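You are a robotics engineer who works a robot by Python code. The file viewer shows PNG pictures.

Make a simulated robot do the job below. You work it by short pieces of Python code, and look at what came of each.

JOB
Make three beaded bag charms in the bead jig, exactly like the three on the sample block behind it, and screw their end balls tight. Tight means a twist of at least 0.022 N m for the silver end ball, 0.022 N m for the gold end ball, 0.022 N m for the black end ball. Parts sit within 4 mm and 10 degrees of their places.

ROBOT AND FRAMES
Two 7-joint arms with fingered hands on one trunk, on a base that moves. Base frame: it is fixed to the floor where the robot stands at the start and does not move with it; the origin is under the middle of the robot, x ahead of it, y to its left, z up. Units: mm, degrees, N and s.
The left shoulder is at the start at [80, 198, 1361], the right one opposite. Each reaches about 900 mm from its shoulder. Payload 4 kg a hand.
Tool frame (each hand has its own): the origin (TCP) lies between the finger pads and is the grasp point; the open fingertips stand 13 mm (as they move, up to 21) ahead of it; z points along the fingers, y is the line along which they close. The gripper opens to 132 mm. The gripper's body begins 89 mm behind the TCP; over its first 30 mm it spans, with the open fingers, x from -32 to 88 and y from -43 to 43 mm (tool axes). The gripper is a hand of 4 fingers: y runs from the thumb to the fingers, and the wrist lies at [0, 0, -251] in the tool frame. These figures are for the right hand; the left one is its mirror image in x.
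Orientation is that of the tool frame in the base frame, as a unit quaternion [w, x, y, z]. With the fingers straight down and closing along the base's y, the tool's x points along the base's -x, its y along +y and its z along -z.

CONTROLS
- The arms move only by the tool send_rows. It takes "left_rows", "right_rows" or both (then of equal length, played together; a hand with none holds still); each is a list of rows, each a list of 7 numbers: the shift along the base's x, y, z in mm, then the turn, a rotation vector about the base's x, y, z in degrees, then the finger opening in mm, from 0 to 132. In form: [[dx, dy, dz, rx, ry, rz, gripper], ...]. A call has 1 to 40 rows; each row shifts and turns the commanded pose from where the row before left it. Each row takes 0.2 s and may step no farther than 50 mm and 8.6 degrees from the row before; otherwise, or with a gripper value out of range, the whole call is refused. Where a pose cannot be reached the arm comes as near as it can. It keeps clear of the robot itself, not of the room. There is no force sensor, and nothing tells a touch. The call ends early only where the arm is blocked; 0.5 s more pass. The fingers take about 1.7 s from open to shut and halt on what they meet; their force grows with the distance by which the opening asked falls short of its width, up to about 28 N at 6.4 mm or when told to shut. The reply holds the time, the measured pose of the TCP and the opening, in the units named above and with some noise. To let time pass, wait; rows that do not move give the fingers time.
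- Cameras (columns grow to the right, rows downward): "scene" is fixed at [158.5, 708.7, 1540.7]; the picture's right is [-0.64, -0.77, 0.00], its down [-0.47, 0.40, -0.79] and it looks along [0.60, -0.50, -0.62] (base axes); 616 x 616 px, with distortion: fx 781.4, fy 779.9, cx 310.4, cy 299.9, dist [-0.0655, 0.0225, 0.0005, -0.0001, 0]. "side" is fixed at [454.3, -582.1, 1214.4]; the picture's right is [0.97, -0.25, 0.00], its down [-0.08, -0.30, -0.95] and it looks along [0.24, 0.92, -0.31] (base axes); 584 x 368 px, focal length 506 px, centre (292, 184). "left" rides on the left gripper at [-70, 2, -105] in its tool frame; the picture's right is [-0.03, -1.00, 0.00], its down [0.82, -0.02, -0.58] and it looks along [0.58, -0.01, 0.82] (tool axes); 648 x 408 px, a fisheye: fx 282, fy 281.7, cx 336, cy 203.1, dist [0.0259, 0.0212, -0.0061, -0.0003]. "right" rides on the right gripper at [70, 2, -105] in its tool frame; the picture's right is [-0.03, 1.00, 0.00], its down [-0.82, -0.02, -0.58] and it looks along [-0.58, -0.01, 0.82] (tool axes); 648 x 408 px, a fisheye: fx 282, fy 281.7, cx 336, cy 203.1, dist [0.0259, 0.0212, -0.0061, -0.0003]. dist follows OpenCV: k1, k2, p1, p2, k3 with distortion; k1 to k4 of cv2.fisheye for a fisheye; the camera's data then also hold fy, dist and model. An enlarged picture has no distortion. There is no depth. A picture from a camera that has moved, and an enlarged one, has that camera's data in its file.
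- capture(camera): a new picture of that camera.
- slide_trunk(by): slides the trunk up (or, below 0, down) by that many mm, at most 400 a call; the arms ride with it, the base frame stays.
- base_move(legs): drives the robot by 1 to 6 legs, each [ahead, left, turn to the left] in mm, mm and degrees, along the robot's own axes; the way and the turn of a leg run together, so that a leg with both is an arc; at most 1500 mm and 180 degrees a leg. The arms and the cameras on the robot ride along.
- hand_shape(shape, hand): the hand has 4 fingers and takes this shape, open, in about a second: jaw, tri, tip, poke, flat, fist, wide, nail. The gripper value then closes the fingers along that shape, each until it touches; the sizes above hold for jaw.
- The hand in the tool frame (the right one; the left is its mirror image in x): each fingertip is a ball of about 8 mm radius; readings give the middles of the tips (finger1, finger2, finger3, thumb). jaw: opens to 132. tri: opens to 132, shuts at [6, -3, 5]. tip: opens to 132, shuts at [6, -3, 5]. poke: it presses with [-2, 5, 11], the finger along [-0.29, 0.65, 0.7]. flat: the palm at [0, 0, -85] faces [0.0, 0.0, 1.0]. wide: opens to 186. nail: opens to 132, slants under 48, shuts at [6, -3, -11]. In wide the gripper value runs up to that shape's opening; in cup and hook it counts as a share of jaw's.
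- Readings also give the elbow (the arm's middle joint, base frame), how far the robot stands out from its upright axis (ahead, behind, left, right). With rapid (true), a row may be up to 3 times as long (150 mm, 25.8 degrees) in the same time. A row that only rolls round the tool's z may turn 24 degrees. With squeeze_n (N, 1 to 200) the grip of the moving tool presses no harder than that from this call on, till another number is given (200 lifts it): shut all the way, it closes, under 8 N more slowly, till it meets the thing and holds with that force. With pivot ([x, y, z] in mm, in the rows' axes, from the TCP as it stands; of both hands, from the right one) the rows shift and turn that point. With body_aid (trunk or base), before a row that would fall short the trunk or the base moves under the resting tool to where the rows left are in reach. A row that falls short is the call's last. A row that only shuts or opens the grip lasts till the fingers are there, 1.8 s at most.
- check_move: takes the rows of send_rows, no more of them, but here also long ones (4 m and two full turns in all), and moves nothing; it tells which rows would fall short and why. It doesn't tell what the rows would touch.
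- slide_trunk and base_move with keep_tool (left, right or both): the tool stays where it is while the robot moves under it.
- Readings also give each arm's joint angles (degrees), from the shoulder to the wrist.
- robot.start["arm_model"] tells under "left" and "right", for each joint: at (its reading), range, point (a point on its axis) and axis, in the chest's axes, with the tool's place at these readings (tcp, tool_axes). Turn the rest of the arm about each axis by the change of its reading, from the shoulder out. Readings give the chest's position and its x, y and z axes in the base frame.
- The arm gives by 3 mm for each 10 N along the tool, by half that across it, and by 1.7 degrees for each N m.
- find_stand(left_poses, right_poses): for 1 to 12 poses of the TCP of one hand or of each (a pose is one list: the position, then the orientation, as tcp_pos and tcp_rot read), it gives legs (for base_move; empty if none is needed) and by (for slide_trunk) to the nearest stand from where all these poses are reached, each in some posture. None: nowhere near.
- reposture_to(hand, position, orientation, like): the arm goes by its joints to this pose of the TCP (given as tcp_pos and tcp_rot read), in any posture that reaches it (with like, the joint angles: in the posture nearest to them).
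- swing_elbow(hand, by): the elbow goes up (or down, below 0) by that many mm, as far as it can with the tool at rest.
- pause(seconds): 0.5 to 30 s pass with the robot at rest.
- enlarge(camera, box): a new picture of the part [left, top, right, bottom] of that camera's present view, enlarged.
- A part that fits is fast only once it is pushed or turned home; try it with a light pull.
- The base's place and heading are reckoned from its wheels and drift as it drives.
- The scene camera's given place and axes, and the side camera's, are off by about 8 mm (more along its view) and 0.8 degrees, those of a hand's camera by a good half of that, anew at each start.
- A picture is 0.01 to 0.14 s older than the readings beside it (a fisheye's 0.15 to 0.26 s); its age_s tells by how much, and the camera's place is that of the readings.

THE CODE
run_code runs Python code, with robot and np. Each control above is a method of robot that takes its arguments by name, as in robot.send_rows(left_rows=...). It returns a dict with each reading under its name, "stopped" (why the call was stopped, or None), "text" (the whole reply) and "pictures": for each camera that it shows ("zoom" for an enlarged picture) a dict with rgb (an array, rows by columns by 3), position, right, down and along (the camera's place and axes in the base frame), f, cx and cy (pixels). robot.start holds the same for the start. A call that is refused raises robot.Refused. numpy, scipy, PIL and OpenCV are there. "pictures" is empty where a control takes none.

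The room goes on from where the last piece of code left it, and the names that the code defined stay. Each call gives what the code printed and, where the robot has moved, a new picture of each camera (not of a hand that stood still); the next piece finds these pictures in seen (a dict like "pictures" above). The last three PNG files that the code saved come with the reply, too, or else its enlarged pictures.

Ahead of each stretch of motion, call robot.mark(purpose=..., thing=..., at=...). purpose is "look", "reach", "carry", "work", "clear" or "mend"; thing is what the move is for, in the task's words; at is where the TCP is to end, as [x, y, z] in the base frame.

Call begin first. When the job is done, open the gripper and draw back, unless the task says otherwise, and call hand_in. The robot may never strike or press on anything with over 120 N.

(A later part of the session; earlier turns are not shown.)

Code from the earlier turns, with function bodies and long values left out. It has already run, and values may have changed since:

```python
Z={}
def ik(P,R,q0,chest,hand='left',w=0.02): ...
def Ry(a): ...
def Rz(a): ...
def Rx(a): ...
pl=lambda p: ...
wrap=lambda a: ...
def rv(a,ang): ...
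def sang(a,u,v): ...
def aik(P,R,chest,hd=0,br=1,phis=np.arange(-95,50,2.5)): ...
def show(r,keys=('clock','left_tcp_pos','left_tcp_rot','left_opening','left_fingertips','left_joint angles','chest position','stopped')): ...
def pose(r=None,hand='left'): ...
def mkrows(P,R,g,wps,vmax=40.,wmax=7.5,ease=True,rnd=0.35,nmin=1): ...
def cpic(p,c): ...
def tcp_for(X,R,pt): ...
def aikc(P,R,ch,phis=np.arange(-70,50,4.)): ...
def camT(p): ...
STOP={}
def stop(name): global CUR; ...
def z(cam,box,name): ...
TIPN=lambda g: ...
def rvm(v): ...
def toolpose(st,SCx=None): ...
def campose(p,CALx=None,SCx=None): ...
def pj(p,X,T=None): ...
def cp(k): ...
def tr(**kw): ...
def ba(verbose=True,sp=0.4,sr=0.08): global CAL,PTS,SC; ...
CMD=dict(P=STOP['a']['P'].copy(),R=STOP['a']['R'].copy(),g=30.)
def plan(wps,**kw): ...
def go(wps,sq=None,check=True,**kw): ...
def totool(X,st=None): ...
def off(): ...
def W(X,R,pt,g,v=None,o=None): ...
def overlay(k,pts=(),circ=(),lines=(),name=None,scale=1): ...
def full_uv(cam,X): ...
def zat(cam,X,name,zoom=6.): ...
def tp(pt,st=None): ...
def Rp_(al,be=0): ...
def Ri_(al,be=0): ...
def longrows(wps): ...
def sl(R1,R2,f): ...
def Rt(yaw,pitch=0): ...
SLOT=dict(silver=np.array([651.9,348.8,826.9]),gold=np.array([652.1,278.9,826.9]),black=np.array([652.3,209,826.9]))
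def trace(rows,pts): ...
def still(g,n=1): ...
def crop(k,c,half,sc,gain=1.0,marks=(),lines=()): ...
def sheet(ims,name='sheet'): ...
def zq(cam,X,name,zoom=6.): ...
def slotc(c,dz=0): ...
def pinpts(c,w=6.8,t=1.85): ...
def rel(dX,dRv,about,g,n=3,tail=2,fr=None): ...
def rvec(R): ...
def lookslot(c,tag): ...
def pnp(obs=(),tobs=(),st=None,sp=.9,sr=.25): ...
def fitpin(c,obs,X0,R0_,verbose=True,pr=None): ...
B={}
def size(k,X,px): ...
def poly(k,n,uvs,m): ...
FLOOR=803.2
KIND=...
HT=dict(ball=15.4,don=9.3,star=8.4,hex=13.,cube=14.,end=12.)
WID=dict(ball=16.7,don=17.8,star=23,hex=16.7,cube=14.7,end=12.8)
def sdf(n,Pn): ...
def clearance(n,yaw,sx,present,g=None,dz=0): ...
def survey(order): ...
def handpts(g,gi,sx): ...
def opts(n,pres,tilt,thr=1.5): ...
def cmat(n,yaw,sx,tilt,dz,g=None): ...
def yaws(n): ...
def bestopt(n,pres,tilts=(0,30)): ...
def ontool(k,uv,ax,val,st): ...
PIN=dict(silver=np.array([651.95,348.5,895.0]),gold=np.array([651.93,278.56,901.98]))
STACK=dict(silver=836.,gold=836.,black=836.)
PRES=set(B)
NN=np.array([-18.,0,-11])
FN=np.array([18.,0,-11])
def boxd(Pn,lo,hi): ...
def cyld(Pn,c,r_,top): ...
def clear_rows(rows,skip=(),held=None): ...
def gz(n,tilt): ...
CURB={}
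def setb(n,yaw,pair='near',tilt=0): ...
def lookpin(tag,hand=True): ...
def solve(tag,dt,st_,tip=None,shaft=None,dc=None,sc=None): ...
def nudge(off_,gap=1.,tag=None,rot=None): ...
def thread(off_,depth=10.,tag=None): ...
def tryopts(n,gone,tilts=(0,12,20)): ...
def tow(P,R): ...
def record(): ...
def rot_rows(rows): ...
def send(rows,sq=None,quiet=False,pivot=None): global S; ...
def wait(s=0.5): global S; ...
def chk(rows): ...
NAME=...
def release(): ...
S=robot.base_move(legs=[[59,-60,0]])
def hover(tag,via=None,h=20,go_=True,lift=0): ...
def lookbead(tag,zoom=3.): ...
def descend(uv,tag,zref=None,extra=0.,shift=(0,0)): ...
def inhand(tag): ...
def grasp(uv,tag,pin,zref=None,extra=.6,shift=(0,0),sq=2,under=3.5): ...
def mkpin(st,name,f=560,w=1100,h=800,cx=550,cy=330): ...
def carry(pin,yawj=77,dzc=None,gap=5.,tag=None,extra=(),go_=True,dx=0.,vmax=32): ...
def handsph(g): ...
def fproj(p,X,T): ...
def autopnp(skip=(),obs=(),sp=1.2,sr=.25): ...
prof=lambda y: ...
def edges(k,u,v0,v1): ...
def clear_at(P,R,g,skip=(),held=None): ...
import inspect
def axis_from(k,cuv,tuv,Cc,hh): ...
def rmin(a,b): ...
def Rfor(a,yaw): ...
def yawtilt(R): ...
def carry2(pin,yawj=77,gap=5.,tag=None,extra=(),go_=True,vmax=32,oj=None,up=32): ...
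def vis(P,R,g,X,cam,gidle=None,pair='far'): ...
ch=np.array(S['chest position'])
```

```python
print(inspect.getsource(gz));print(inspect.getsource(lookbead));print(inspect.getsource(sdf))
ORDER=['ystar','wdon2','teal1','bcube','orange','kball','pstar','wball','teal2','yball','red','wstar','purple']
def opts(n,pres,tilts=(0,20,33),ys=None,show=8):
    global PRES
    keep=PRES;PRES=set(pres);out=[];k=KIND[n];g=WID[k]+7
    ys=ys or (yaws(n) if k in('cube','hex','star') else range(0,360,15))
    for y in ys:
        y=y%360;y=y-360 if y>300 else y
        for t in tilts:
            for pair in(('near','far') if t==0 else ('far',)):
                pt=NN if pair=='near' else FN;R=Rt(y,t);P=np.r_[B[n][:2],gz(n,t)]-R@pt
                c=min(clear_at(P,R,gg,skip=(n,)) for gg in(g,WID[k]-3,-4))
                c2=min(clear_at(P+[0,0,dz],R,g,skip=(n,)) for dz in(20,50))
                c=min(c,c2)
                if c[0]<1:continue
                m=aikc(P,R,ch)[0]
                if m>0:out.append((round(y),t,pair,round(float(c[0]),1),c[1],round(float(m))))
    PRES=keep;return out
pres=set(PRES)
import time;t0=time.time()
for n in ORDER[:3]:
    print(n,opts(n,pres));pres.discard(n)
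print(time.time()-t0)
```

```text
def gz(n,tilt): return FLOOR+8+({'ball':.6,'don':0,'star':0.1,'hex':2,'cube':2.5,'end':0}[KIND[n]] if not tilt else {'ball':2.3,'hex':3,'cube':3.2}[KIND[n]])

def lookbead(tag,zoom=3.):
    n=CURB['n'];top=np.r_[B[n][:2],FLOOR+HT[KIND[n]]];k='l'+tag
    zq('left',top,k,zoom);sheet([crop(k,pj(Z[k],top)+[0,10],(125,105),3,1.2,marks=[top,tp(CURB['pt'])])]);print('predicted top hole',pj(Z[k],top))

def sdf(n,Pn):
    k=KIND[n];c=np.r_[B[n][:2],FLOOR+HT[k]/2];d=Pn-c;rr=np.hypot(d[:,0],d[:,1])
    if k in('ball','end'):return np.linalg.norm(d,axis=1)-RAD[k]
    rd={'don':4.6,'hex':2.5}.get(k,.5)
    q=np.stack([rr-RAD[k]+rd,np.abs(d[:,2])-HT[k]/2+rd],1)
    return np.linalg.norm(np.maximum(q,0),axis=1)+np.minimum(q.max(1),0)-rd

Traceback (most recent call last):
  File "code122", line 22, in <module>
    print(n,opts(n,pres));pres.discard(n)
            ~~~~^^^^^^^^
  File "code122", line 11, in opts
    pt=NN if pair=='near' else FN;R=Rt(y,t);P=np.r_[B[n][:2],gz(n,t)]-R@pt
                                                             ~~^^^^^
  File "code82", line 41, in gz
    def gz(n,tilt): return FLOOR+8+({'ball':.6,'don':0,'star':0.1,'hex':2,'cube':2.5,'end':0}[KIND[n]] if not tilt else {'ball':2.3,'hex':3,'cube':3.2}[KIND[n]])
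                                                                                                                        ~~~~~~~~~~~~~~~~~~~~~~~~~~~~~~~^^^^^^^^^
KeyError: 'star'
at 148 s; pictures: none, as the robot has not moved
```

```python
PRES=set(pres)
def opts(n,pres,tilts=(0,20,33),ys=None):
    global PRES
    keep=PRES;PRES=set(pres);out=[];k=KIND[n];g=WID[k]+7
    if k in('don','star','end'):tilts=(0,)
    try:
        ys=ys or (yaws(n) if k in('cube','hex','star') else range(0,360,15))
        for y in ys:
            y=y%360;y=y-360 if y>300 else y
            for t in tilts:
                for pair in(('near','far') if t==0 else ('far',)):
                    pt=NN if pair=='near' else FN;R=Rt(y,t);P=np.r_[B[n][:2],gz(n,t)]-R@pt
                    c=min(clear_at(P,R,gg,skip=(n,)) for gg in(g,WID[k]-3,-4))
                    c2=min(clear_at(P+[0,0,dz],R,g,skip=(n,)) for dz in(20,50))
                    c=min(c,c2)
                    if c[0]<1:continue
                    m=aikc(P,R,ch)[0]
                    if m>0:out.append(f"{round(y)}/{t}{pair[0]}:{c[0]:.0f}{c[1]}(m{m:.0f})")
    finally: PRES=keep
    return out
print(PRES)
pres=set(PRES);t0=time.time()
for n in ORDER:
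    print(n,B[n][:2].round(),*opts(n,pres));pres.discard(n)
print(time.time()-t0)
```

```text
{'pstar', 'teal1', 'orange', 'bdon', 'phex', 'black', 'wstar', 'kball', 'gold', 'wball', 'yball', 'ystar', 'bcube', 'teal2', 'silver', 'green', 'wdon2', 'red', 'purple'}
ystar [834. 296.] 71/0n:3green(m26) 107/0n:5rim(m26) 251/0f:3green(m26) 287/0f:5rim(m16)
wdon2 [859.  35.]
teal1 [859. 172.] 29/20f:1bcube(m31) 29/33f:5wball(m39)
bcube [889. 180.]
orange [868. 211.] 0/0n:3yball(m26) 15/0n:2purple(m26) 60/0n:1purple(m23) 90/0n:1yball(m23) 90/0f:2silver(m23) 180/0f:3yball(m26) 195/0f:2purple(m26) 240/0f:1purple(m23) 270/0n:2silver(m23) 270/0f:1yball(m20)
kball [775.  84.] 0/20f:1red(m26) 15/33f:7black(m39) 30/33f:8red(m48) 45/20f:3gold(m43) 45/33f:6rim(m54) 60/20f:1red(m48) 60/33f:3rim(m48) 120/20f:7black(m38) 120/33f:5black(m23) 180/20f:3gold(m30) 180/33f:2gold(m26) 195/20f:7black(m28) 195/33f:8gold(m21) 210/20f:3black(m19) 210/33f:9phex(m14) 225/20f:2black(m16) 225/33f:5red(m6) 300/20f:3red(m5)
pstar [767. 154.]
wball [893. 143.] 0/20f:10wall(m19) 0/33f:11rim(m18) 15/20f:6rim(m24) 15/33f:6rim(m29) 30/20f:1rim(m30) 30/33f:1rim(m39) 180/0n:4wall(m17) -30/20f:1rim(m7) -15/20f:6rim(m13) -15/33f:6rim(m6)
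teal2 [776. 246.] 24/20f:3green(m31) 24/33f:5green(m33) 84/20f:4green(m49) 84/33f:3rim(m53) 144/20f:4green(m37) 144/33f:11green(m23) 264/20f:5rim(m12) 264/33f:3rim(m1) -36/20f:9purple(m8)
yball [813. 179.] 30/20f:2purple(m34) 30/33f:2purple(m40) 45/0n:6purple(m30) 45/20f:6purple(m40) 45/33f:6purple(m49) 60/0n:5wstar(m30) 60/20f:6purple(m43) 60/33f:11purple(m55) 75/0n:1wstar(m29) 75/20f:5purple(m48) 75/33f:13purple(m45) 90/0n:3wstar(m26) 90/20f:5purple(m48) 90/33f:13purple(m46) 105/0n:7gold(m26) 105/20f:5purple(m44) 105/33f:13purple(m40) 120/0n:2gold(m26) 120/20f:5purple(m40) 120/33f:13purple(m32) 135/0n:8purple(m26) 135/20f:6purple(m38) 135/33f:8purple(m26) 150/0n:2purple(m26) 150/0f:2purple(m30) 150/20f:3purple(m32) 150/33f:2wall(m20) 225/0f:6purple(m30) 225/20f:5purple(m18) 225/33f:5purple(m12) 240/0f:5wstar(m30) 240/20f:11purple(m15) 240/33f:9purple(m4) 255/0f:1wstar(m29) 255/20f:14purple(m9) 270/0f:3wstar(m22) 270/20f:15wstar(m7) 285/0f:7gold(m3) 285/20f:15purple(m4) 300/0f:2gold(m7) -45/0f:8purple(m17) -45/20f:8purple(m5) -30/0n:2purple(m23) -30/0f:2purple(m24) -30/20f:2purple(m9)
red [822.  76.] 58/20f:8wstar(m43) 58/33f:10gold(m46) 148/20f:2wstar(m28) 238/20f:3phex(m7) -32/20f:2wstar(m12)
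wstar [850. 119.] 1/0n:5bdon(m26) 1/0f:1bdon(m23) 73/0f:5rim(m23) 109/0f:6gold(m23) 181/0n:1bdon(m23) 181/0f:5bdon(m26) 253/0n:5rim(m23) 289/0n:6gold(m1)
purple [812. 212.] 0/0n:21green(m30) 0/0f:36silver(m26) 15/0n:27rim(m30) 15/0f:29green(m26) 30/0n:21rim(m30) 30/0f:27green(m26) 45/0n:18rim(m30) 45/0f:22silver(m26) 60/0n:20rim(m30) 60/0f:19silver(m30) 75/0n:24rim(m30) 75/0f:19green(m30) 90/0n:30silver(m30) 90/0f:28green(m30) 105/0n:29silver(m28) 105/0f:24rim(m30) 120/0n:26silver(m26) 120/0f:20rim(m30) 135/0n:20silver(m26) 135/0f:18rim(m30) 150/0n:20silver(m26) 150/0f:21rim(m30) 165/0n:29silver(m26) 165/0f:18green(m30) 180/0n:36silver(m26) 180/0f:21green(m30) 195/0n:29green(m26) 195/0f:27rim(m30) 210/0n:27green(m26) 210/0f:21rim(m30) 225/0n:22silver(m26) 225/0f:18rim(m30) 240/0n:19silver(m30) 240/0f:20rim(m30) 255/0n:19green(m30) 255/0f:24rim(m30) 270/0n:28green(m30) 270/0f:30silver(m26) 285/0n:24rim(m15) 285/0f:29silver(m11) 300/0n:20rim(m2) 300/0f:26silver(m3) -45/0n:18rim(m13) -45/0f:20silver(m15) -30/0n:21rim(m22) -30/0f:20silver(m23) -15/0n:18green(m30) -15/0f:29silver(m26)
8.124624013900757
at 148 s; pictures: none, as the robot has not moved
```

```python
X=tp(FN);zq('side',X,'dn1',6);zq('left',tp(FN+[0,12,0]),'ln1',5);zq('left',tp(NN),'ln2',5)
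sheet([crop('dn1',pj(Z['dn1'],X)+[0,-20],(90,70),4,1.8,marks=[X]),crop('ln1',pj(Z['ln1'],tp(FN+[0,12,0])),(130,140),2,1.8)])
def gz(n,tilt): return FLOOR+8+({'ball':.6,'don':0,'star':0.1,'hex':2,'cube':2.5,'end':0}[KIND[n]] if not tilt else {'ball':2.3,'hex':3,'cube':3.2,'don':tilt/15,'star':tilt/15,'end':tilt/15}[KIND[n]])
def fine(n,pres,tilts=(0,10,20,33),ys=None,dg=5,top=12,pairs=('near','far')):
    global PRES
    keep=PRES;PRES=set(pres);out=[];k=KIND[n];g=WID[k]+dg
    try:
        ys=ys or (yaws(n) if k in('cube','hex','star') else range(0,360,5))
        for y in ys:
            y=y%360;y=y-360 if y>300 else y
            for t in tilts:
                for pair in pairs:
                    if t==0 or True:
                        tt=t if pair=='far' else -t
                        pt=NN if pair=='near' else FN;R=Rt(y,tt);P=np.r_[B[n][:2],gz(n,t)]-R@pt
                        c=min(clear_at(P,R,gg,skip=(n,)) for gg in(g,WID[k]-3))
                        if c[0]<-4:continue
                        out.append((float(c[0]),round(y),tt,pair,c[1],P,R))
    finally: PRES=keep
    out.sort(key=lambda o:-o[0]);res=[]
    for o in out:
        m=aikc(o[5],o[6],ch)[0]
        if m>-3:res.append(f"{o[1]}/{o[2]}{o[3][0]}:{o[0]:.1f}{o[4]}(m{m:.0f})")
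        if len(res)>=top:break
    return res
DIS={'green','bdon','phex'};ENDS={'silver','gold','black'}
for t in (0,10,20): print('wdon2',t,*fine('wdon2',PRES,tilts=(t,)))
print('bcube',*fine('bcube',PRES-{'teal1'}));print('bcube alone',*fine('bcube',DIS|ENDS))
print('pstar',*fine('pstar',PRES-{'teal1','kball'}));print('pstar alone',*fine('pstar',DIS|ENDS))
```

```text
dn1 crop origin 201 94 scale 4
ln1 crop origin 203 168 scale 2
wdon2 0 130/0n:-1.2rim(m15) -50/0f:-1.2rim(m15) 235/0f:-2.1rim(m17) 125/0n:-2.1rim(m15) 55/0n:-2.1rim(m17) -55/0f:-2.1rim(m15) 135/0n:-2.3rim(m15) -45/0f:-2.3rim(m15) 20/0f:-2.8rim(m17) 200/0n:-2.8rim(m17) 15/0f:-3.2rim(m17) 195/0n:-3.2rim(m17)
wdon2 10 130/-10n:2.3rim(m10) -50/10f:2.3rim(m10) 125/-10n:2.3rim(m9) -55/10f:2.3rim(m9) 135/-10n:1.2rim(m11) -45/10f:1.2rim(m11) 120/10f:0.9bdon(m25) 300/-10n:0.9bdon(m17) 240/10f:0.9rim(m8) 60/-10n:0.9rim(m8) 300/10f:0.7phex(m9) 120/-10n:0.7phex(m9)
wdon2 20 130/-20n:3.2rim(m3) -50/20f:3.2rim(m2) 125/-20n:2.5phex(m1) -55/20f:2.5phex(m1) 135/-20n:1.9rim(m4) -45/20f:1.9rim(m4) 55/20f:1.3rim(m36) 235/-20n:1.3rim(m25) 50/20f:1.0red(m34) 230/-20n:1.0red(m28) 140/-20n:0.7rim(m8) -40/20f:0.7rim(m8)
bcube 127/10f:0.1rim(m29) -53/-10n:0.1rim(m8) 37/10f:0.1orange(m26) 217/-10n:0.1orange(m26) 37/20f:0.0orange(m31) 217/-20n:0.0orange(m31) 37/33f:-0.1orange(m41) 217/-33n:-0.1orange(m41) 37/-10n:-0.1orange(m18) 217/10f:-0.1orange(m18) 127/-20n:-0.3wball(m1) -53/20f:-0.3wball(m1)
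bcube alone 37/33f:3.5rim(m41) 217/-33n:3.5rim(m41) 37/20f:3.4rim(m31) 217/-20n:3.4rim(m31) 37/-10n:2.5rim(m18) 217/10f:2.5rim(m18) 37/0n:2.3rim(m23) 217/0f:2.3rim(m23) 37/10f:2.0silver(m26) 217/-10n:2.0silver(m26) 127/-20n:0.4rim(m1) -53/20f:0.4rim(m1)
pstar 169/33f:14.4gold(m17) -11/-33n:14.4gold(m17) 169/-33n:11.0yball(m15) -11/33f:11.0yball(m15) 169/20f:6.9rim(m31) -11/-20n:6.9rim(m31) 169/-20n:3.0yball(m21) -11/20f:3.0yball(m21) 25/33f:2.3gold(m41) 205/-33n:2.3gold(m41) 61/-20n:2.0rim(m17) 241/20f:2.0rim(m17)
pstar alone 169/33f:14.4gold(m17) -11/-33n:14.4gold(m17) 169/-33n:12.1gold(m15) -11/33f:12.1gold(m15) 169/20f:6.9rim(m31) -11/-20n:6.9rim(m31) 133/33f:6.5rim(m22) -47/-33n:6.5rim(m5) 133/20f:5.8rim(m36) -47/-20n:5.8rim(m13) 169/-20n:4.6gold(m21) -11/20f:4.6gold(m21)
at 148 s; pictures: sheet.png
```

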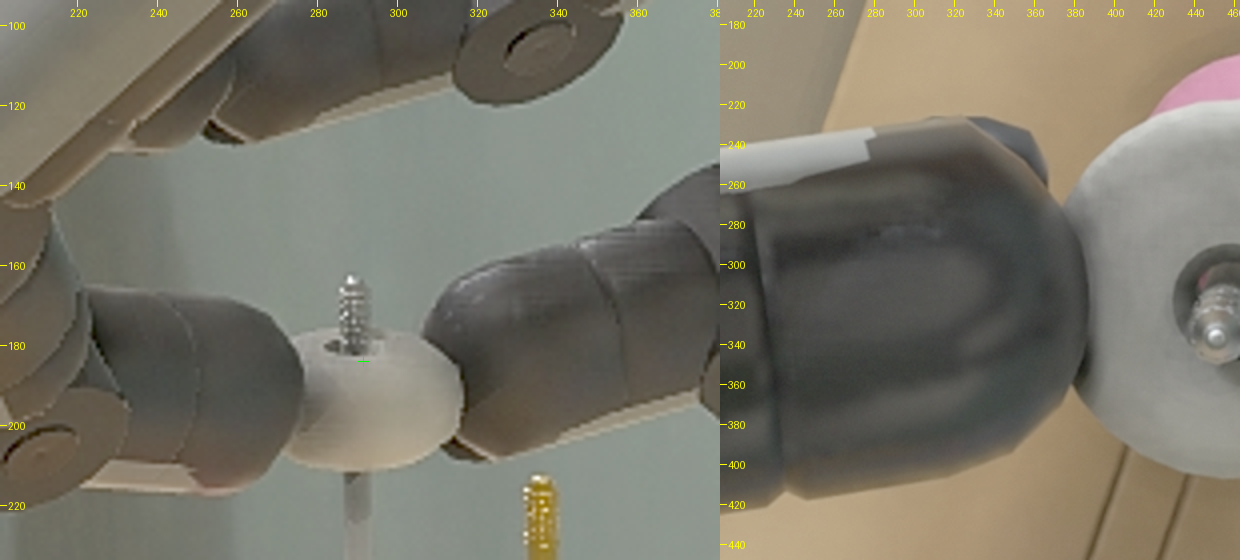

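```python
def release2(lift=24):
    b=CURB;g=WID[KIND[b['n']]]+6;robot.mark(purpose='clear',thing=NAME[b['n']],at=list(CMD['P']+[0,0,lift]))
    send(still(g,2)+[[0,0,lift*f,0,0,0,g] for f in(.25,.4,.35)],sq=200);STACK[b['pin']]+=HT[KIND[b['n']]]
def lookstack(pin,tag):
    X=(PIN[pin]+SLOT[pin])/2+[0,0,6];zq('side',X,'ds'+tag,6);zq('scene',X,'ss'+tag,4)
    m=[PIN[pin],np.r_[PIN[pin][:2],STACK[pin]]]
    return [crop('ds'+tag,pj(Z['ds'+tag],X),(60,125),2,1.4,marks=m),crop('ss'+tag,pj(Z['ss'+tag],X),(70,125),2,1.4,marks=m)]
release2()
sheet(lookstack('silver','w1'),'stack')
setb('ystar',107,'near',0)
rows=hover('ys',go_=False)
```

```text
p69 n 5 t 150.6 None P [646.91 370.05 911.73] P-cmd [-2.1   0.45 -0.59] dR [-0.05  0.39  0.15] q [ -8. -42.  89.  52.  82. 155. -51.] tips y [19.8, 20.3, -20.2, -19.3]
dsw1 crop origin 233 59 scale 2
ssw1 crop origin 238 183 scale 2
rows 12 clear (12.5, 'silverpin', 0)
at 151 s; pictures: scene, left, side, stack.png
```

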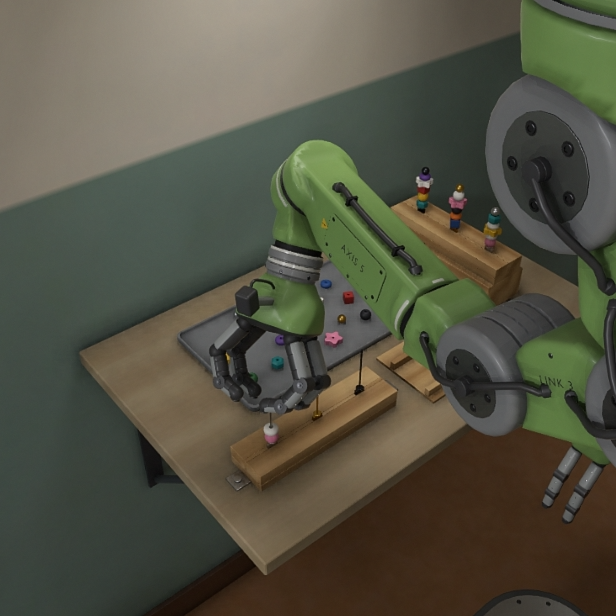

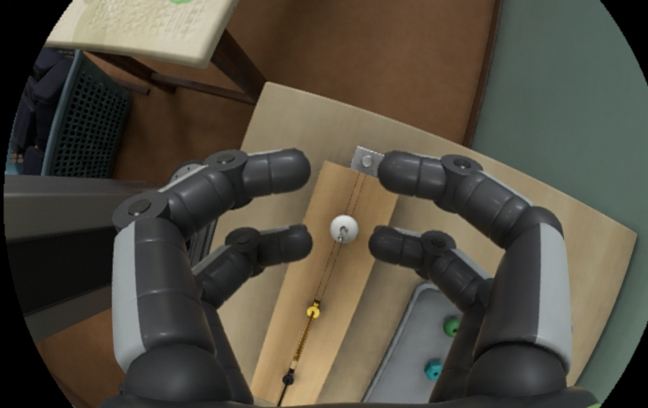

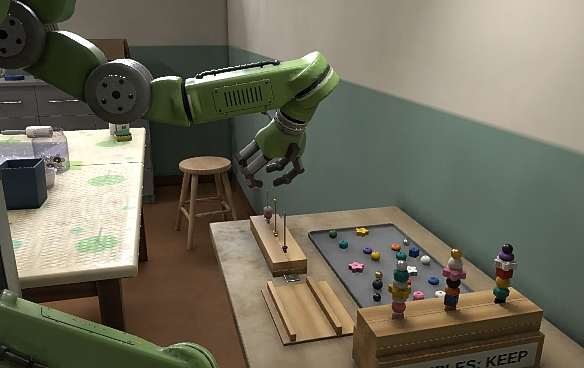

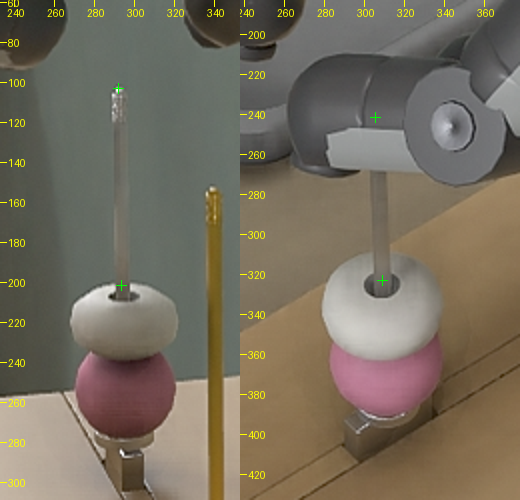

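```python
hover('ys');autopnp()
print(tp(NN),B['ystar'])
```

```text
rows 12 clear (12.5, 'silverpin', 0)
p70 n 12 t 153.9 None P [837.69 278.24 818.35] P-cmd [-2.59  0.01 -2.45] dR [-0.06  0.17 -0.21] q [ -2.   6.  40.  53. 138. 122. -24.] tips y [22.6, 21.7, -23.2, -23.4]
lys crop origin 190 261 scale 3
predicted top hole [314.78 355.82]
pnp ['teal1', 'orange', 'yball', 'ystar', 'bcube', 'green'] corr [ 0.91  0.03 -0.29 -0.04 -0.13  0.17] res [-1.6  0.7  0.   1.7  0.6 -1.  -0.4 -1.   0.7 -0.4  0.4  0.5] P-cmd [-1.68  0.04 -2.74]
[833.36 295.5  829.04] [834.12 296.14 811.41]
at 154 s; pictures: scene, left, side, sheet.png
```

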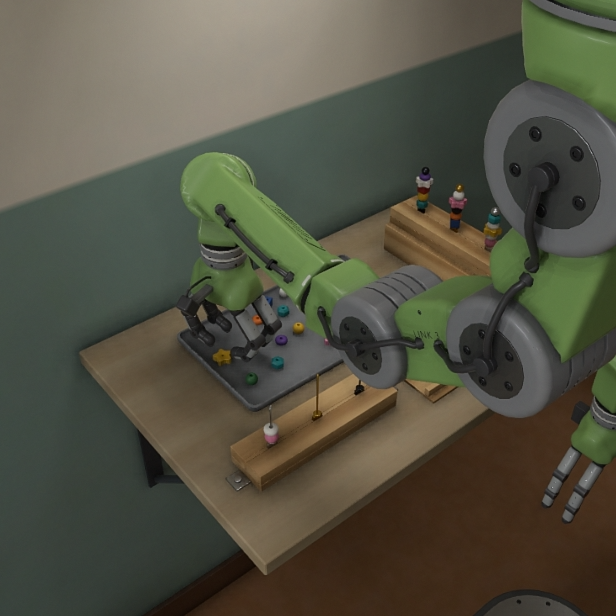

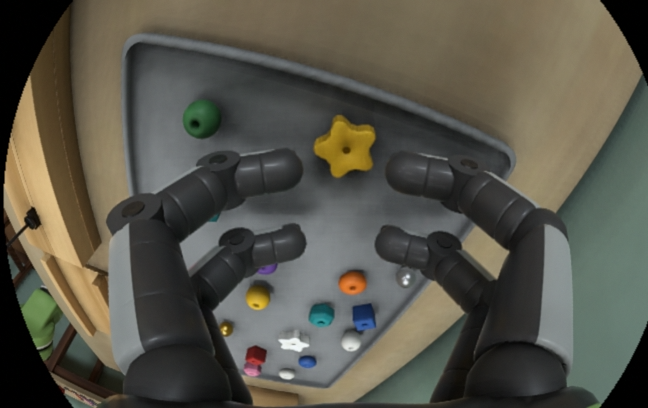

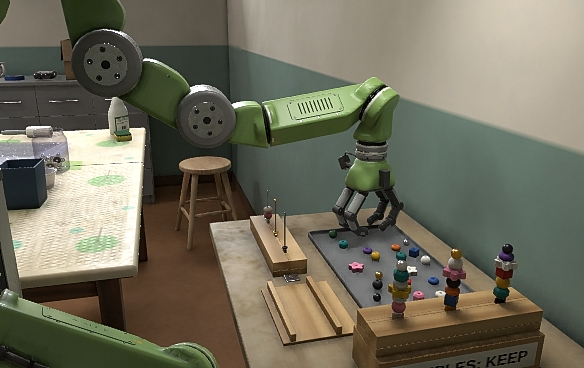

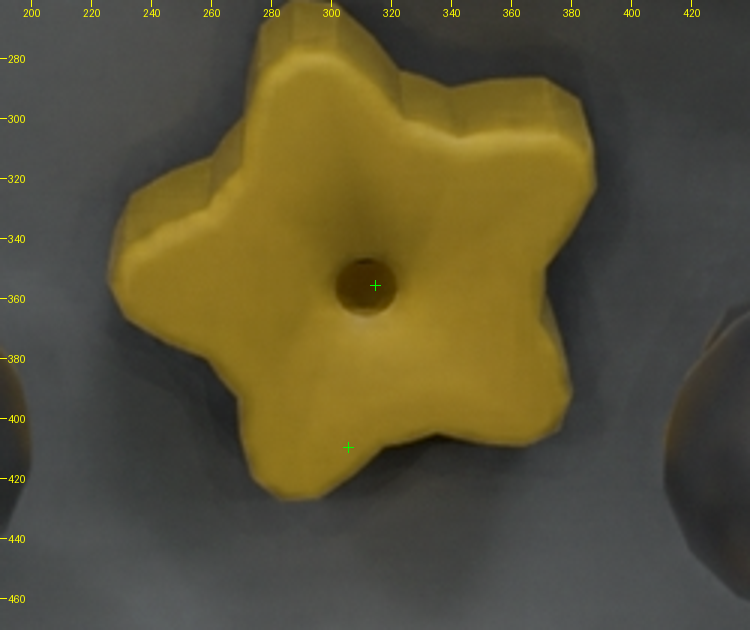

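```python
def grasp2(uv,tag,pin,zref=None,extra=.5,shift=(0,0),sq=5):
    b=CURB
    send(descend(uv,tag,zref,extra,shift)+still(b['g'],1)+still(0,1),sq=sq);i1=inhand(tag+'a');b['Pg']=toolpose(CUR)
    robot.mark(purpose='carry',thing=NAME[b['n']],at=list(PIN[pin]+[0,0,-8]))
    send([[0,0,d,0,0,0,0] for d in(0,3,5,4,0,0)]);ims=[i1,inhand(tag+'b')]
    X=tp(b['pt']);zq('scene',X,'s'+tag+'b',6);zq('side',X,'d'+tag+'b',6)
    ims+=[crop('s'+tag+'b',pj(Z['s'+tag+'b'],X),(70,95),2,1.3,marks=[X]),crop('d'+tag+'b',pj(Z['d'+tag+'b'],X),(50,62),3,1.3,marks=[X])]
    sheet(ims);print(S['left_fingertips'])
grasp2((311,356),'ys','silver',zref=FLOOR+7.6,shift=1.6*CMD['R'][:2,1])
```

```text
seen at [834.52 295.72 810.8 ] shift [ 0.39 -0.41]
move [ -0.38  -0.25 -18.24]
p71 n 6 t 156.0 None P [836.5  279.34 802.61] P-cmd [-3.41  1.36  0.05] dR [-0.05  0.09 -0.24] q [ -2.   7.  37.  52. 140. 119. -22.] tips y [20.4, 10.1, -9.4, -21.7]
lysa crop origin 210 247 scale 2
p72 n 6 t 157.8 None P [837.3  278.63 813.92] P-cmd [-2.61  0.65 -0.64] dR [-0.01  0.22 -0.21] q [ -2.   6.  39.  53. 138. 121. -24.] tips y [18.0, 5.6, -6.3, -17.3]
lysb crop origin 210 247 scale 2
sysb crop origin 239 214 scale 2
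dysb crop origin 241 122 scale 3
[[-18.3, 18.0, -10.0], [18.3, 5.6, -10.4], [17.6, -6.3, -9.6], [-18.4, -17.3, -11.2]]
at 158 s; pictures: scene, left, side, sheet.png
```

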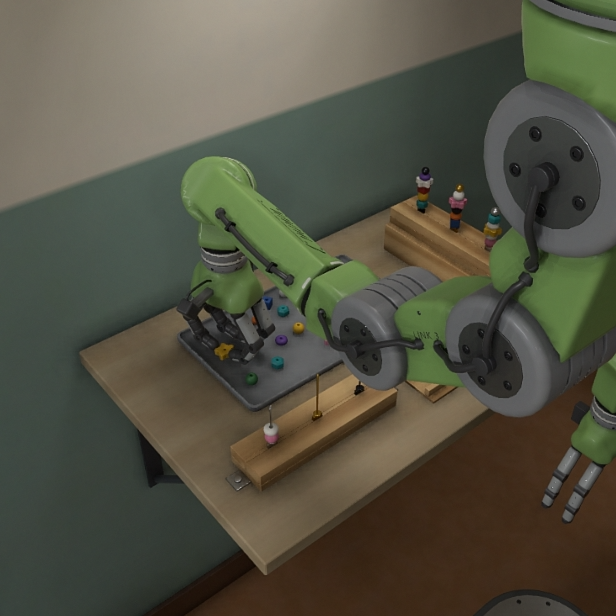

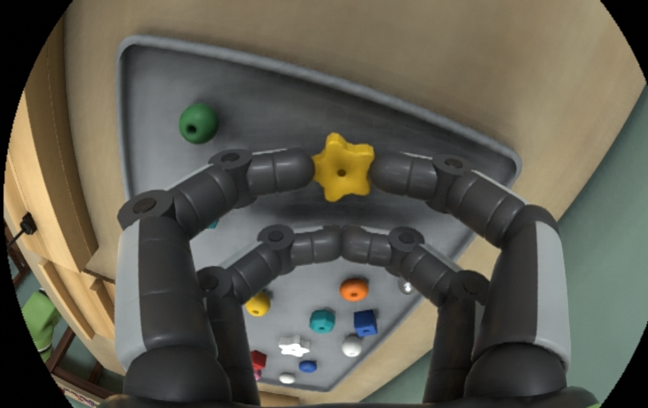

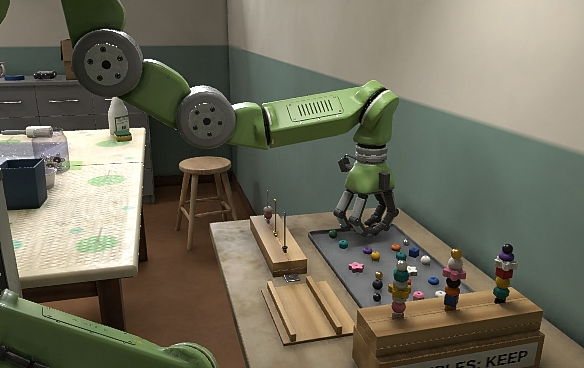

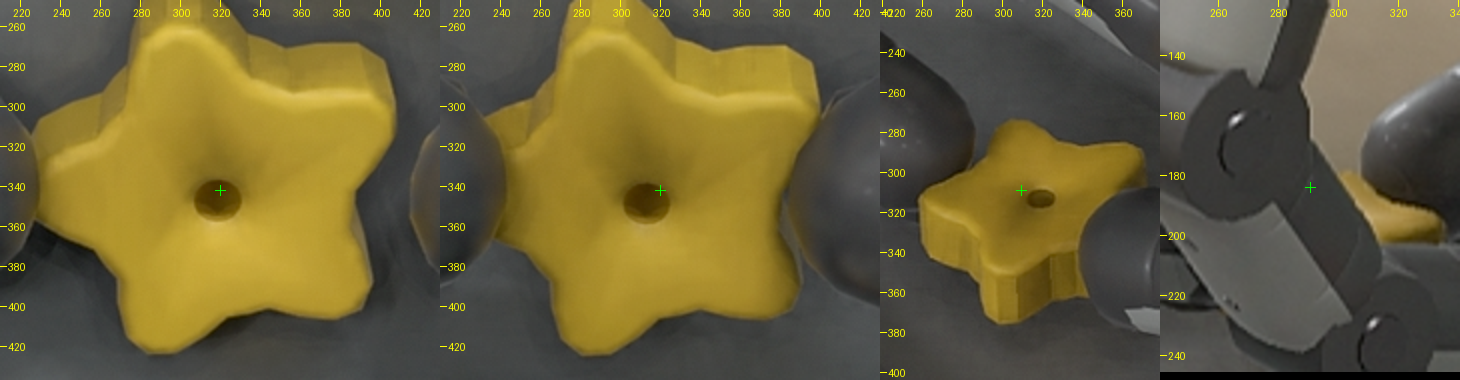

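```python
autopnp(skip=('ystar',))
Hh,e=tr(lysb=(313,348.5),sysb=(319.5,313));print('hole',Hh,e,'tool',totool(Hh))
time.sleep(2.0);X=tp(NN);zq('left',X,'lysc',3);zq('scene',X,'sysc',6)
sheet([crop('lysb',(315,340),(110,100),3,1.3),crop('lysc',(315,340),(110,100),3,1.3)])
sheet([crop('sysb',(315,320),(80,70),4,1.5,marks=[X]),crop('sysc',(315,320),(80,70),4,1.5,marks=[X])],'sheet2')
```

```text
pnp ['teal1', 'orange', 'bcube', 'green'] corr [ 0.82 -0.22 -0.31  0.03  0.01 -0.04] res [-1.4  0.2 -0.2  0.1  1.2 -0.5  0.3  0.1] P-cmd [-1.79  0.43 -0.95]
hole [833.04 292.66 821.19] [0.0, 0.0] tool [-15.12   0.78  -7.56]
lysb crop origin 205 240 scale 3
lysc crop origin 205 240 scale 3
sysb crop origin 235 250 scale 4
sysc crop origin 235 250 scale 4
at 158 s; pictures: sheet.png, sheet2.png
```

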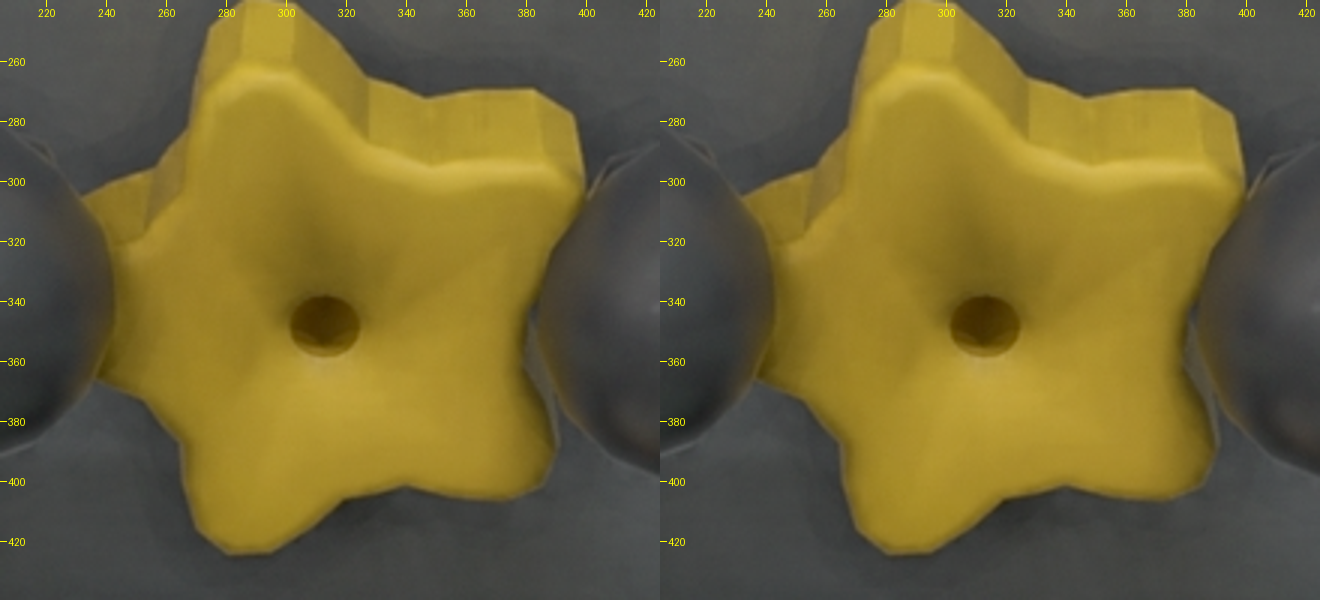

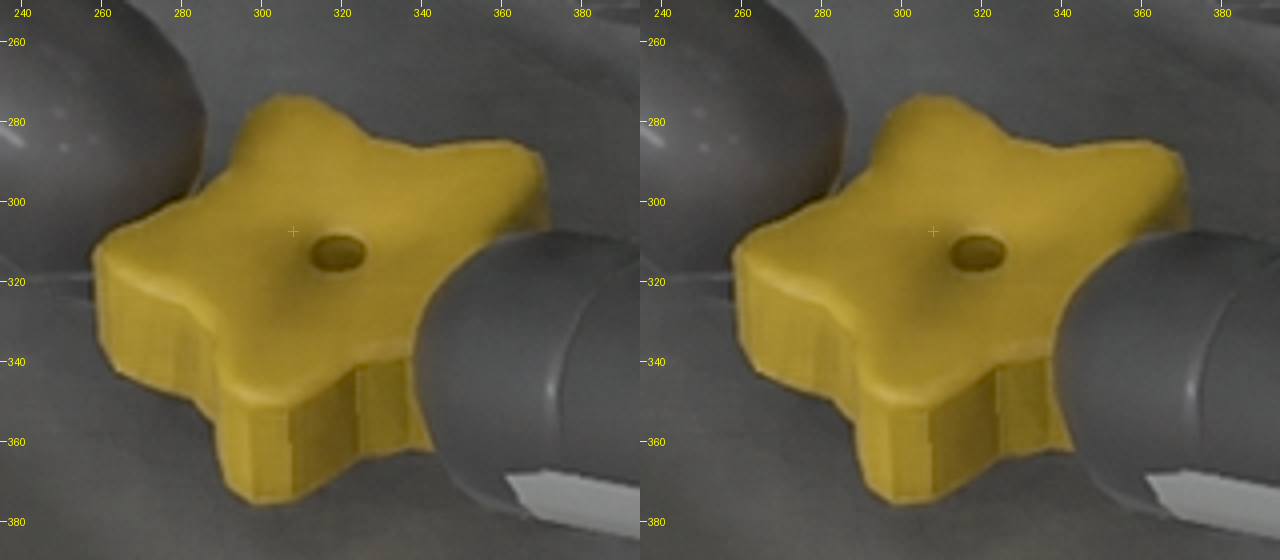

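```python
for i in range(4):
    r=robot.capture(camera='left');p=r['pictures']['left'];print(np.round(p['position'],2),np.round(p['along'],4),r.get('left_tcp_pos'),r.get('clock'),p.get('age_s'))
print(Z['lys']['position'],STOP['p70']['full']['position'])
```

```text
[816.7 343.1 918.1] [ 0.18 -0.55 -0.82] None None 0.234
[816.7 343.1 918.1] [ 0.18 -0.55 -0.82] None None 0.234
[816.7 343.1 918.1] [ 0.18 -0.55 -0.82] None None 0.234
[816.7 343.1 918.1] [ 0.18 -0.55 -0.82] None None 0.234
[816.1 342.2 923. ] [816.1 342.2 923. ]
at 158 s; pictures: none, as the robot has not moved
```

```python
CURB.update(c=np.array([-15.7,.8,-8.5+4.2]),a=np.array([0,0,-1.]))
carry2('silver',yawj=77,tag='ys1',oj=(np.array([-1.9,1.3,-.4]),np.eye(3)),vmax=30)
```

```text
rows 13 clear (21.5, 'rim', 0)
CHECK: left hand would fall short: row 9 (row 9: the arm would meet the robot's body; short by 10.0 mm and 1.0 degrees; another posture of the arm reaches the last pose; with body_aid the robot looks for a place from which the rows are in reach)
Traceback (most recent call last):
  File "code130", line 2, in <module>
    carry2('silver',yawj=77,tag='ys1',oj=(np.array([-1.9,1.3,-.4]),np.eye(3)),vmax=30)
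    ~~~~~~^^^^^^^^^^^^^^^^^^^^^^^^^^^^^^^^^^^^^^^^^^^^^^^^^^^^^^^^^^^^^^^^^^^^^^^^^^^^
  File "code115", line 17, in carry2
    assert chk(rows) and (c[0]>3 or c[2]<2)
           ^^^^^^^^^^^^^^^^^^^^^^^^^^^^^^^^
AssertionError
at 158 s; pictures: scene, side
```

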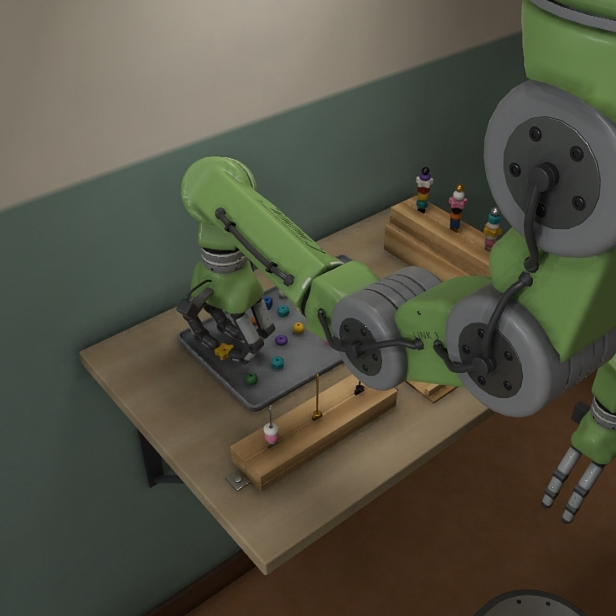

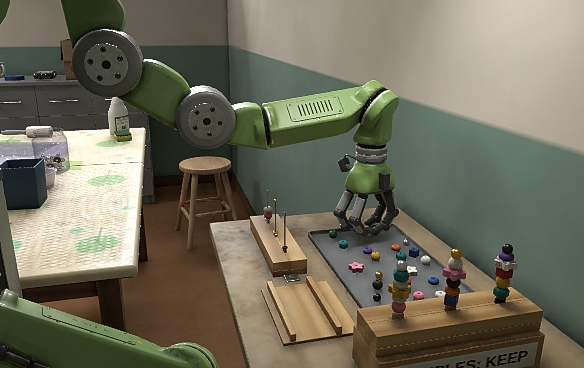

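```python
print(S['chest position'],S['left_elbow'],S['left_joint angles'])
for k in list(STOP)[-22:]:
    s_=STOP[k];print(k,[kk for kk in s_.keys()] if k==CUR else '',s_['P'].round(),np.round(yawtilt(s_['R'])),np.round(s_['P']-s_['cmd'][0],1))
for yj,vm in((77,22),(77,16),(100,30),(100,20),(60,30)):
    rows=carry2('silver',yawj=yj,oj=(np.array([-1.9,1.3,-.4]),np.eye(3)),vmax=vm,go_=False);print(yj,vm,chk(rows))
```

```text
[292.3, 91.3, 1318.3] [531.3, 286.4, 1058.8] [-2.0, 6.5, 38.9, 52.6, 138.5, 121.3, -23.5]
p51  [724. 271. 932.] [81.  0.] [ 59.9 -59.1  -0.7]
p52  [881. 261. 820.] [105.  -0.] [-3.6  2.8 -1. ]
p53  [884. 259. 803.] [105.  -0.] [-0.9  1.3  2.9]
p54  [883. 258. 812.] [105.   0.] [-2.1  0.7 -0.6]
p55  [883. 258. 812.] [105.   0.] [-2.   0.7 -0.6]
p56  [647. 330. 903.] [77.  0.] [-1.9  1.4 -0.4]
p57  [889. 265. 818.] [193.   0.] [-1.7 -1.4 -1.2]
p58  [891. 266. 806.] [193.  -0.] [-0.9 -1.4  3.3]
p59  [891. 266. 806.] [193.  -0.] [-0.7 -1.5  2.9]
p60  [891. 266. 806.] [193.  -0.] [-0.7 -1.5  2.9]
p61  [890. 269. 807.] [193.   0.] [-1.6  0.8  0.3]
p62  [885. 272. 811.] [182.   0.] [-2.7  0.8 -0.8]
p63  [886. 269. 803.] [182.   0.] [-2.7  0.8  0.1]
p64  [886. 269. 802.] [182.  -0.] [-2.9  0.7 -0.1]
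p65  [884. 269. 816.] [182.   0.] [-2.2  1.5  0.3]
p66  [643. 369. 906.] [105.  34.] [-4.3  0.9 -0.8]
p67  [646. 370. 904.] [105.  33.] [-3.2  1.5 -0.2]
p68  [646. 370. 888.] [105.  33.] [-2.8  0.8 -0.2]
p69  [647. 370. 912.] [105.  33.] [-2.1  0.5 -0.6]
p70  [838. 278. 818.] [107.  -0.] [-2.6  0.  -2.4]
p71  [837. 279. 803.] [107.  -0.] [-3.4  1.4  0.1]
p72 ['P', 'R', 'tips', 'full', 'raw', 'cmd'] [837. 279. 814.] [107.   0.] [-2.6  0.7 -0.6]
rows 16 clear (20.6, 'rim', 0)
CHECK: left hand would fall short: row 12 (row 12: the arm would meet the robot's body; short by 13.0 mm and 2.0 degrees; another posture of the arm reaches the last pose; with body_aid the robot looks for a place from which the rows are in reach)
77 22 False
rows 20 clear (20.0, 'rim', 0)
CHECK: left hand would fall short: row 16 (row 16: the arm would meet the robot's body; short by 11.0 mm and 1.0 degrees; another posture of the arm reaches the last pose; with body_aid the robot looks for a place from which the rows are in reach)
77 16 False
rows 13 clear (21.4, 'rim', 0)
100 30 True
rows 17 clear (20.4, 'rim', 0)
100 20 True
rows 14 clear (20.8, 'goldpin', 11)
CHECK: left hand would fall short: row 10 (row 10: the arm would meet the robot's body; short by 18.0 mm and 3.0 degrees; another posture of the arm reaches the last pose; with body_aid the robot looks for a place from which the rows are in reach)
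60 30 False
at 158 s; pictures: scene, side
```

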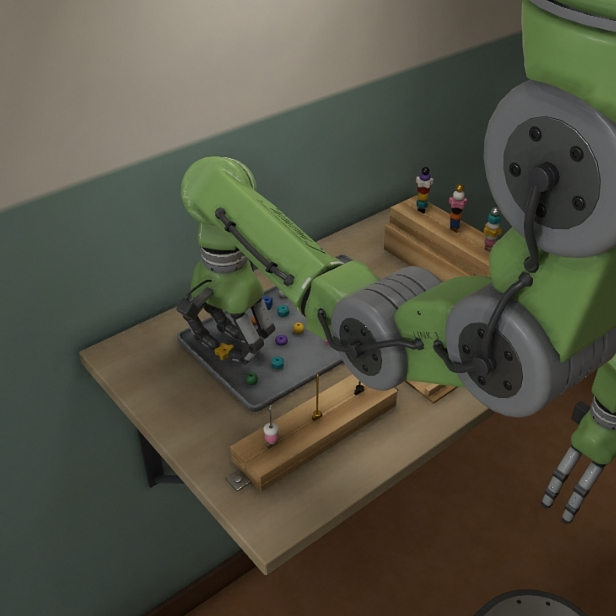

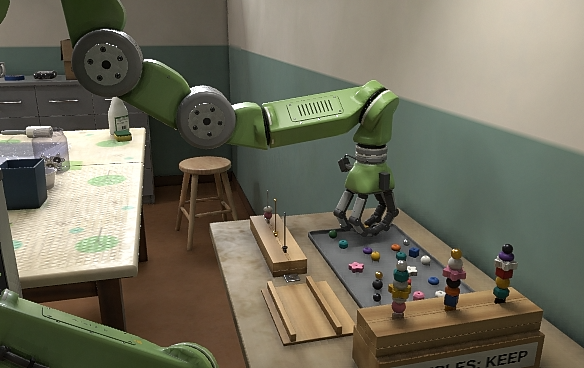

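```python
def vistab(pin,ys,g,gidle=-4,gap=5):
    b=CURB;h=HT[KIND[b['n']]];pair='far' if b['c'][0]>0 else 'near'
    for yj in ys:
        Rj=Rfor(b['a'],yj);C=PIN[pin]+[0,0,h/2+gap];P=C-Rj@b['c']
        print(yj,{c:[float(round(vis(P,Rj,g,X,c,gidle,pair),1)) for X in(C+[0,0,h/2],PIN[pin],PIN[pin]-[0,0,8])] for c in('scene','side')},[round(float(x),1) if i==0 else x for i,x in enumerate(clear_at(P-[0,0,gap+12],Rj,g+8,skip=(pin+'pin',)))])
vistab('silver',range(85,260,10),20)
```

```text
85 {'scene': [3.7, -1.4, 0.2], 'side': [0.1, -3.6, 3.6]} [30.0, 'goldpin']
95 {'scene': [4.6, 1.3, 3.0], 'side': [-1.9, -1.9, 4.7]} [29.4, 'goldpin']
105 {'scene': [5.7, 3.8, 5.7], 'side': [-4.1, 0.0, 7.0]} [24.5, 'goldpin']
115 {'scene': [6.8, 6.1, 8.3], 'side': [-6.4, 1.8, 8.8]} [20.2, 'goldpin']
125 {'scene': [7.7, 8.1, 10.6], 'side': [-3.7, 4.7, 11.5]} [13.4, 'goldpin']
135 {'scene': [8.5, 9.9, 12.7], 'side': [2.8, 7.7, 13.6]} [6.0, 'goldpin']
145 {'scene': [9.0, 11.4, 14.6], 'side': [1.1, 5.7, 11.9]} [5.5, 'goldpin']
155 {'scene': [9.3, 11.2, 13.7], 'side': [-1.4, 3.7, 10.5]} [9.4, 'goldpin']
165 {'scene': [9.2, 9.3, 11.5], 'side': [-3.9, 2.3, 9.5]} [17.2, 'goldpin']
175 {'scene': [8.2, 7.1, 8.9], 'side': [-6.3, 1.6, 9.1]} [16.1, 'goldpin']
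185 {'scene': [7.1, 4.7, 6.2], 'side': [-4.1, 2.1, 9.3]} [15.0, 'goldpin']
195 {'scene': [5.9, 2.1, 3.2], 'side': [-1.8, 3.4, 10.2]} [17.5, 'goldpin']
205 {'scene': [4.8, -0.7, 0.1], 'side': [0.6, 5.3, 11.6]} [22.8, 'goldpin']
215 {'scene': [4.0, -3.3, -2.9], 'side': [2.9, 7.3, 13.2]} [29.2, 'goldpin']
225 {'scene': [-4.0, -5.3, -6.2], 'side': [5.0, 9.3, 15.0]} [36.9, 'goldpin']
235 {'scene': [-6.6, -5.4, -8.4], 'side': [6.7, 11.2, 16.6]} [44.6, 'goldpin']
245 {'scene': [0.8, -2.0, -1.4], 'side': [8.0, 12.7, 18.1]} [51.1, 'goldpin']
255 {'scene': [5.3, 0.7, 1.7], 'side': [8.9, 13.9, 19.4]} [55.8, 'goldpin']
at 158 s; pictures: none, as the robot has not moved
```

```python
carry2('silver',yawj=131,tag='ys1',oj=(np.array([-2.6,1.1,-.4]),np.eye(3)),vmax=30)
```

```text
rows 13 clear (20.3, 'goldpin', 10)
p73 n 13 t 161.4 None P [662.69 337.53 899.71] P-cmd [-2.62  0.94 -0.67] dR [-0.08  0.07 -0.28] q [  9. -38.  67.  86. 116. 153. -33.] tips y [18.0, 5.6, -6.3, -16.1]
dys1 crop origin 252 138 scale 5
sys1 crop origin 245 232 scale 3
lys1 crop origin 234 184 scale 2
pred top: side [292.   167.33] scene [308.1 289.2]  tip: side [292.23 205.3 ] scene [309.69 337.83]
at 161 s; pictures: scene, left, side, sheet.png
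```

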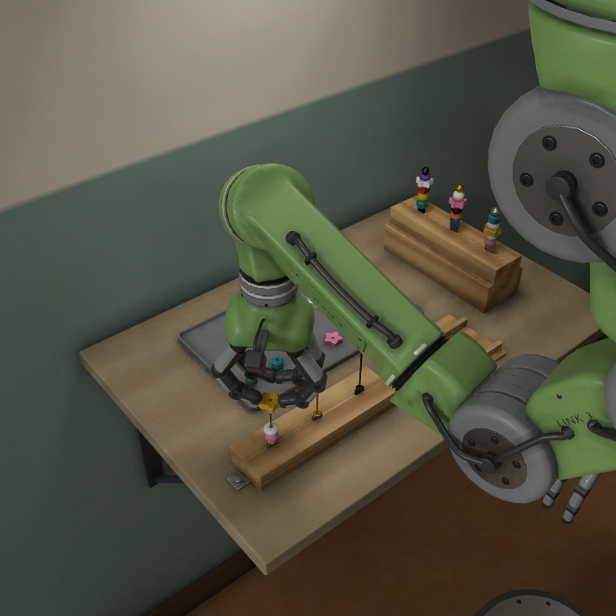

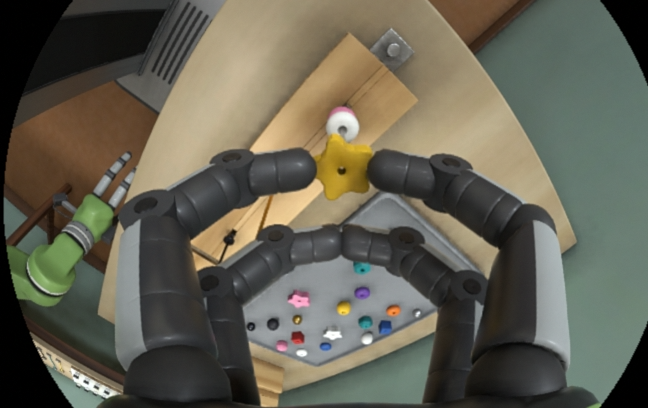

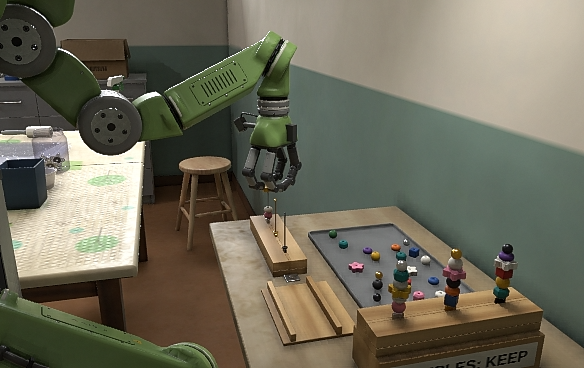

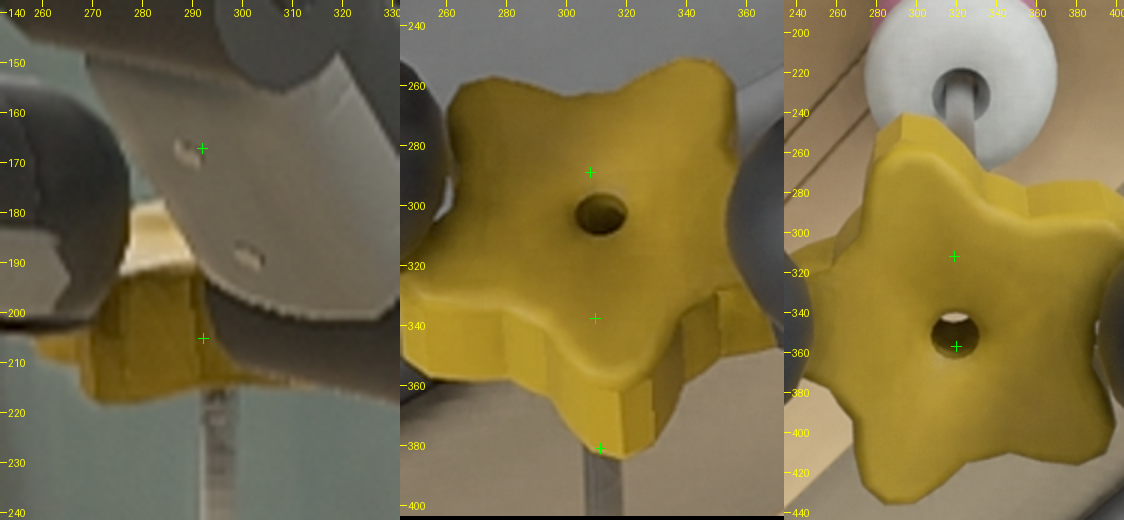

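```python
T=PIN['silver']
zq('left',tp(CURB['c']),'lys2',6)
sheet([crop('dys1',(292,210),(70,70),6,1.7,marks=[T]),crop('lys2',pj(Z['lys2'],tp(CURB['c'])-[0,0,-2]),(60,140),3,1.5)])
sheet(lookstack('silver','ys1')+[crop('sys1',(310,330),(80,100),3,1.5,marks=[T])],'sheet2')
```

```text
dys1 crop origin 222 140 scale 6
lys2 crop origin 261 207 scale 3
dsys1 crop origin 233 59 scale 2
ssys1 crop origin 238 183 scale 2
sys1 crop origin 230 230 scale 3
at 161 s; pictures: sheet.png, sheet2.png
```

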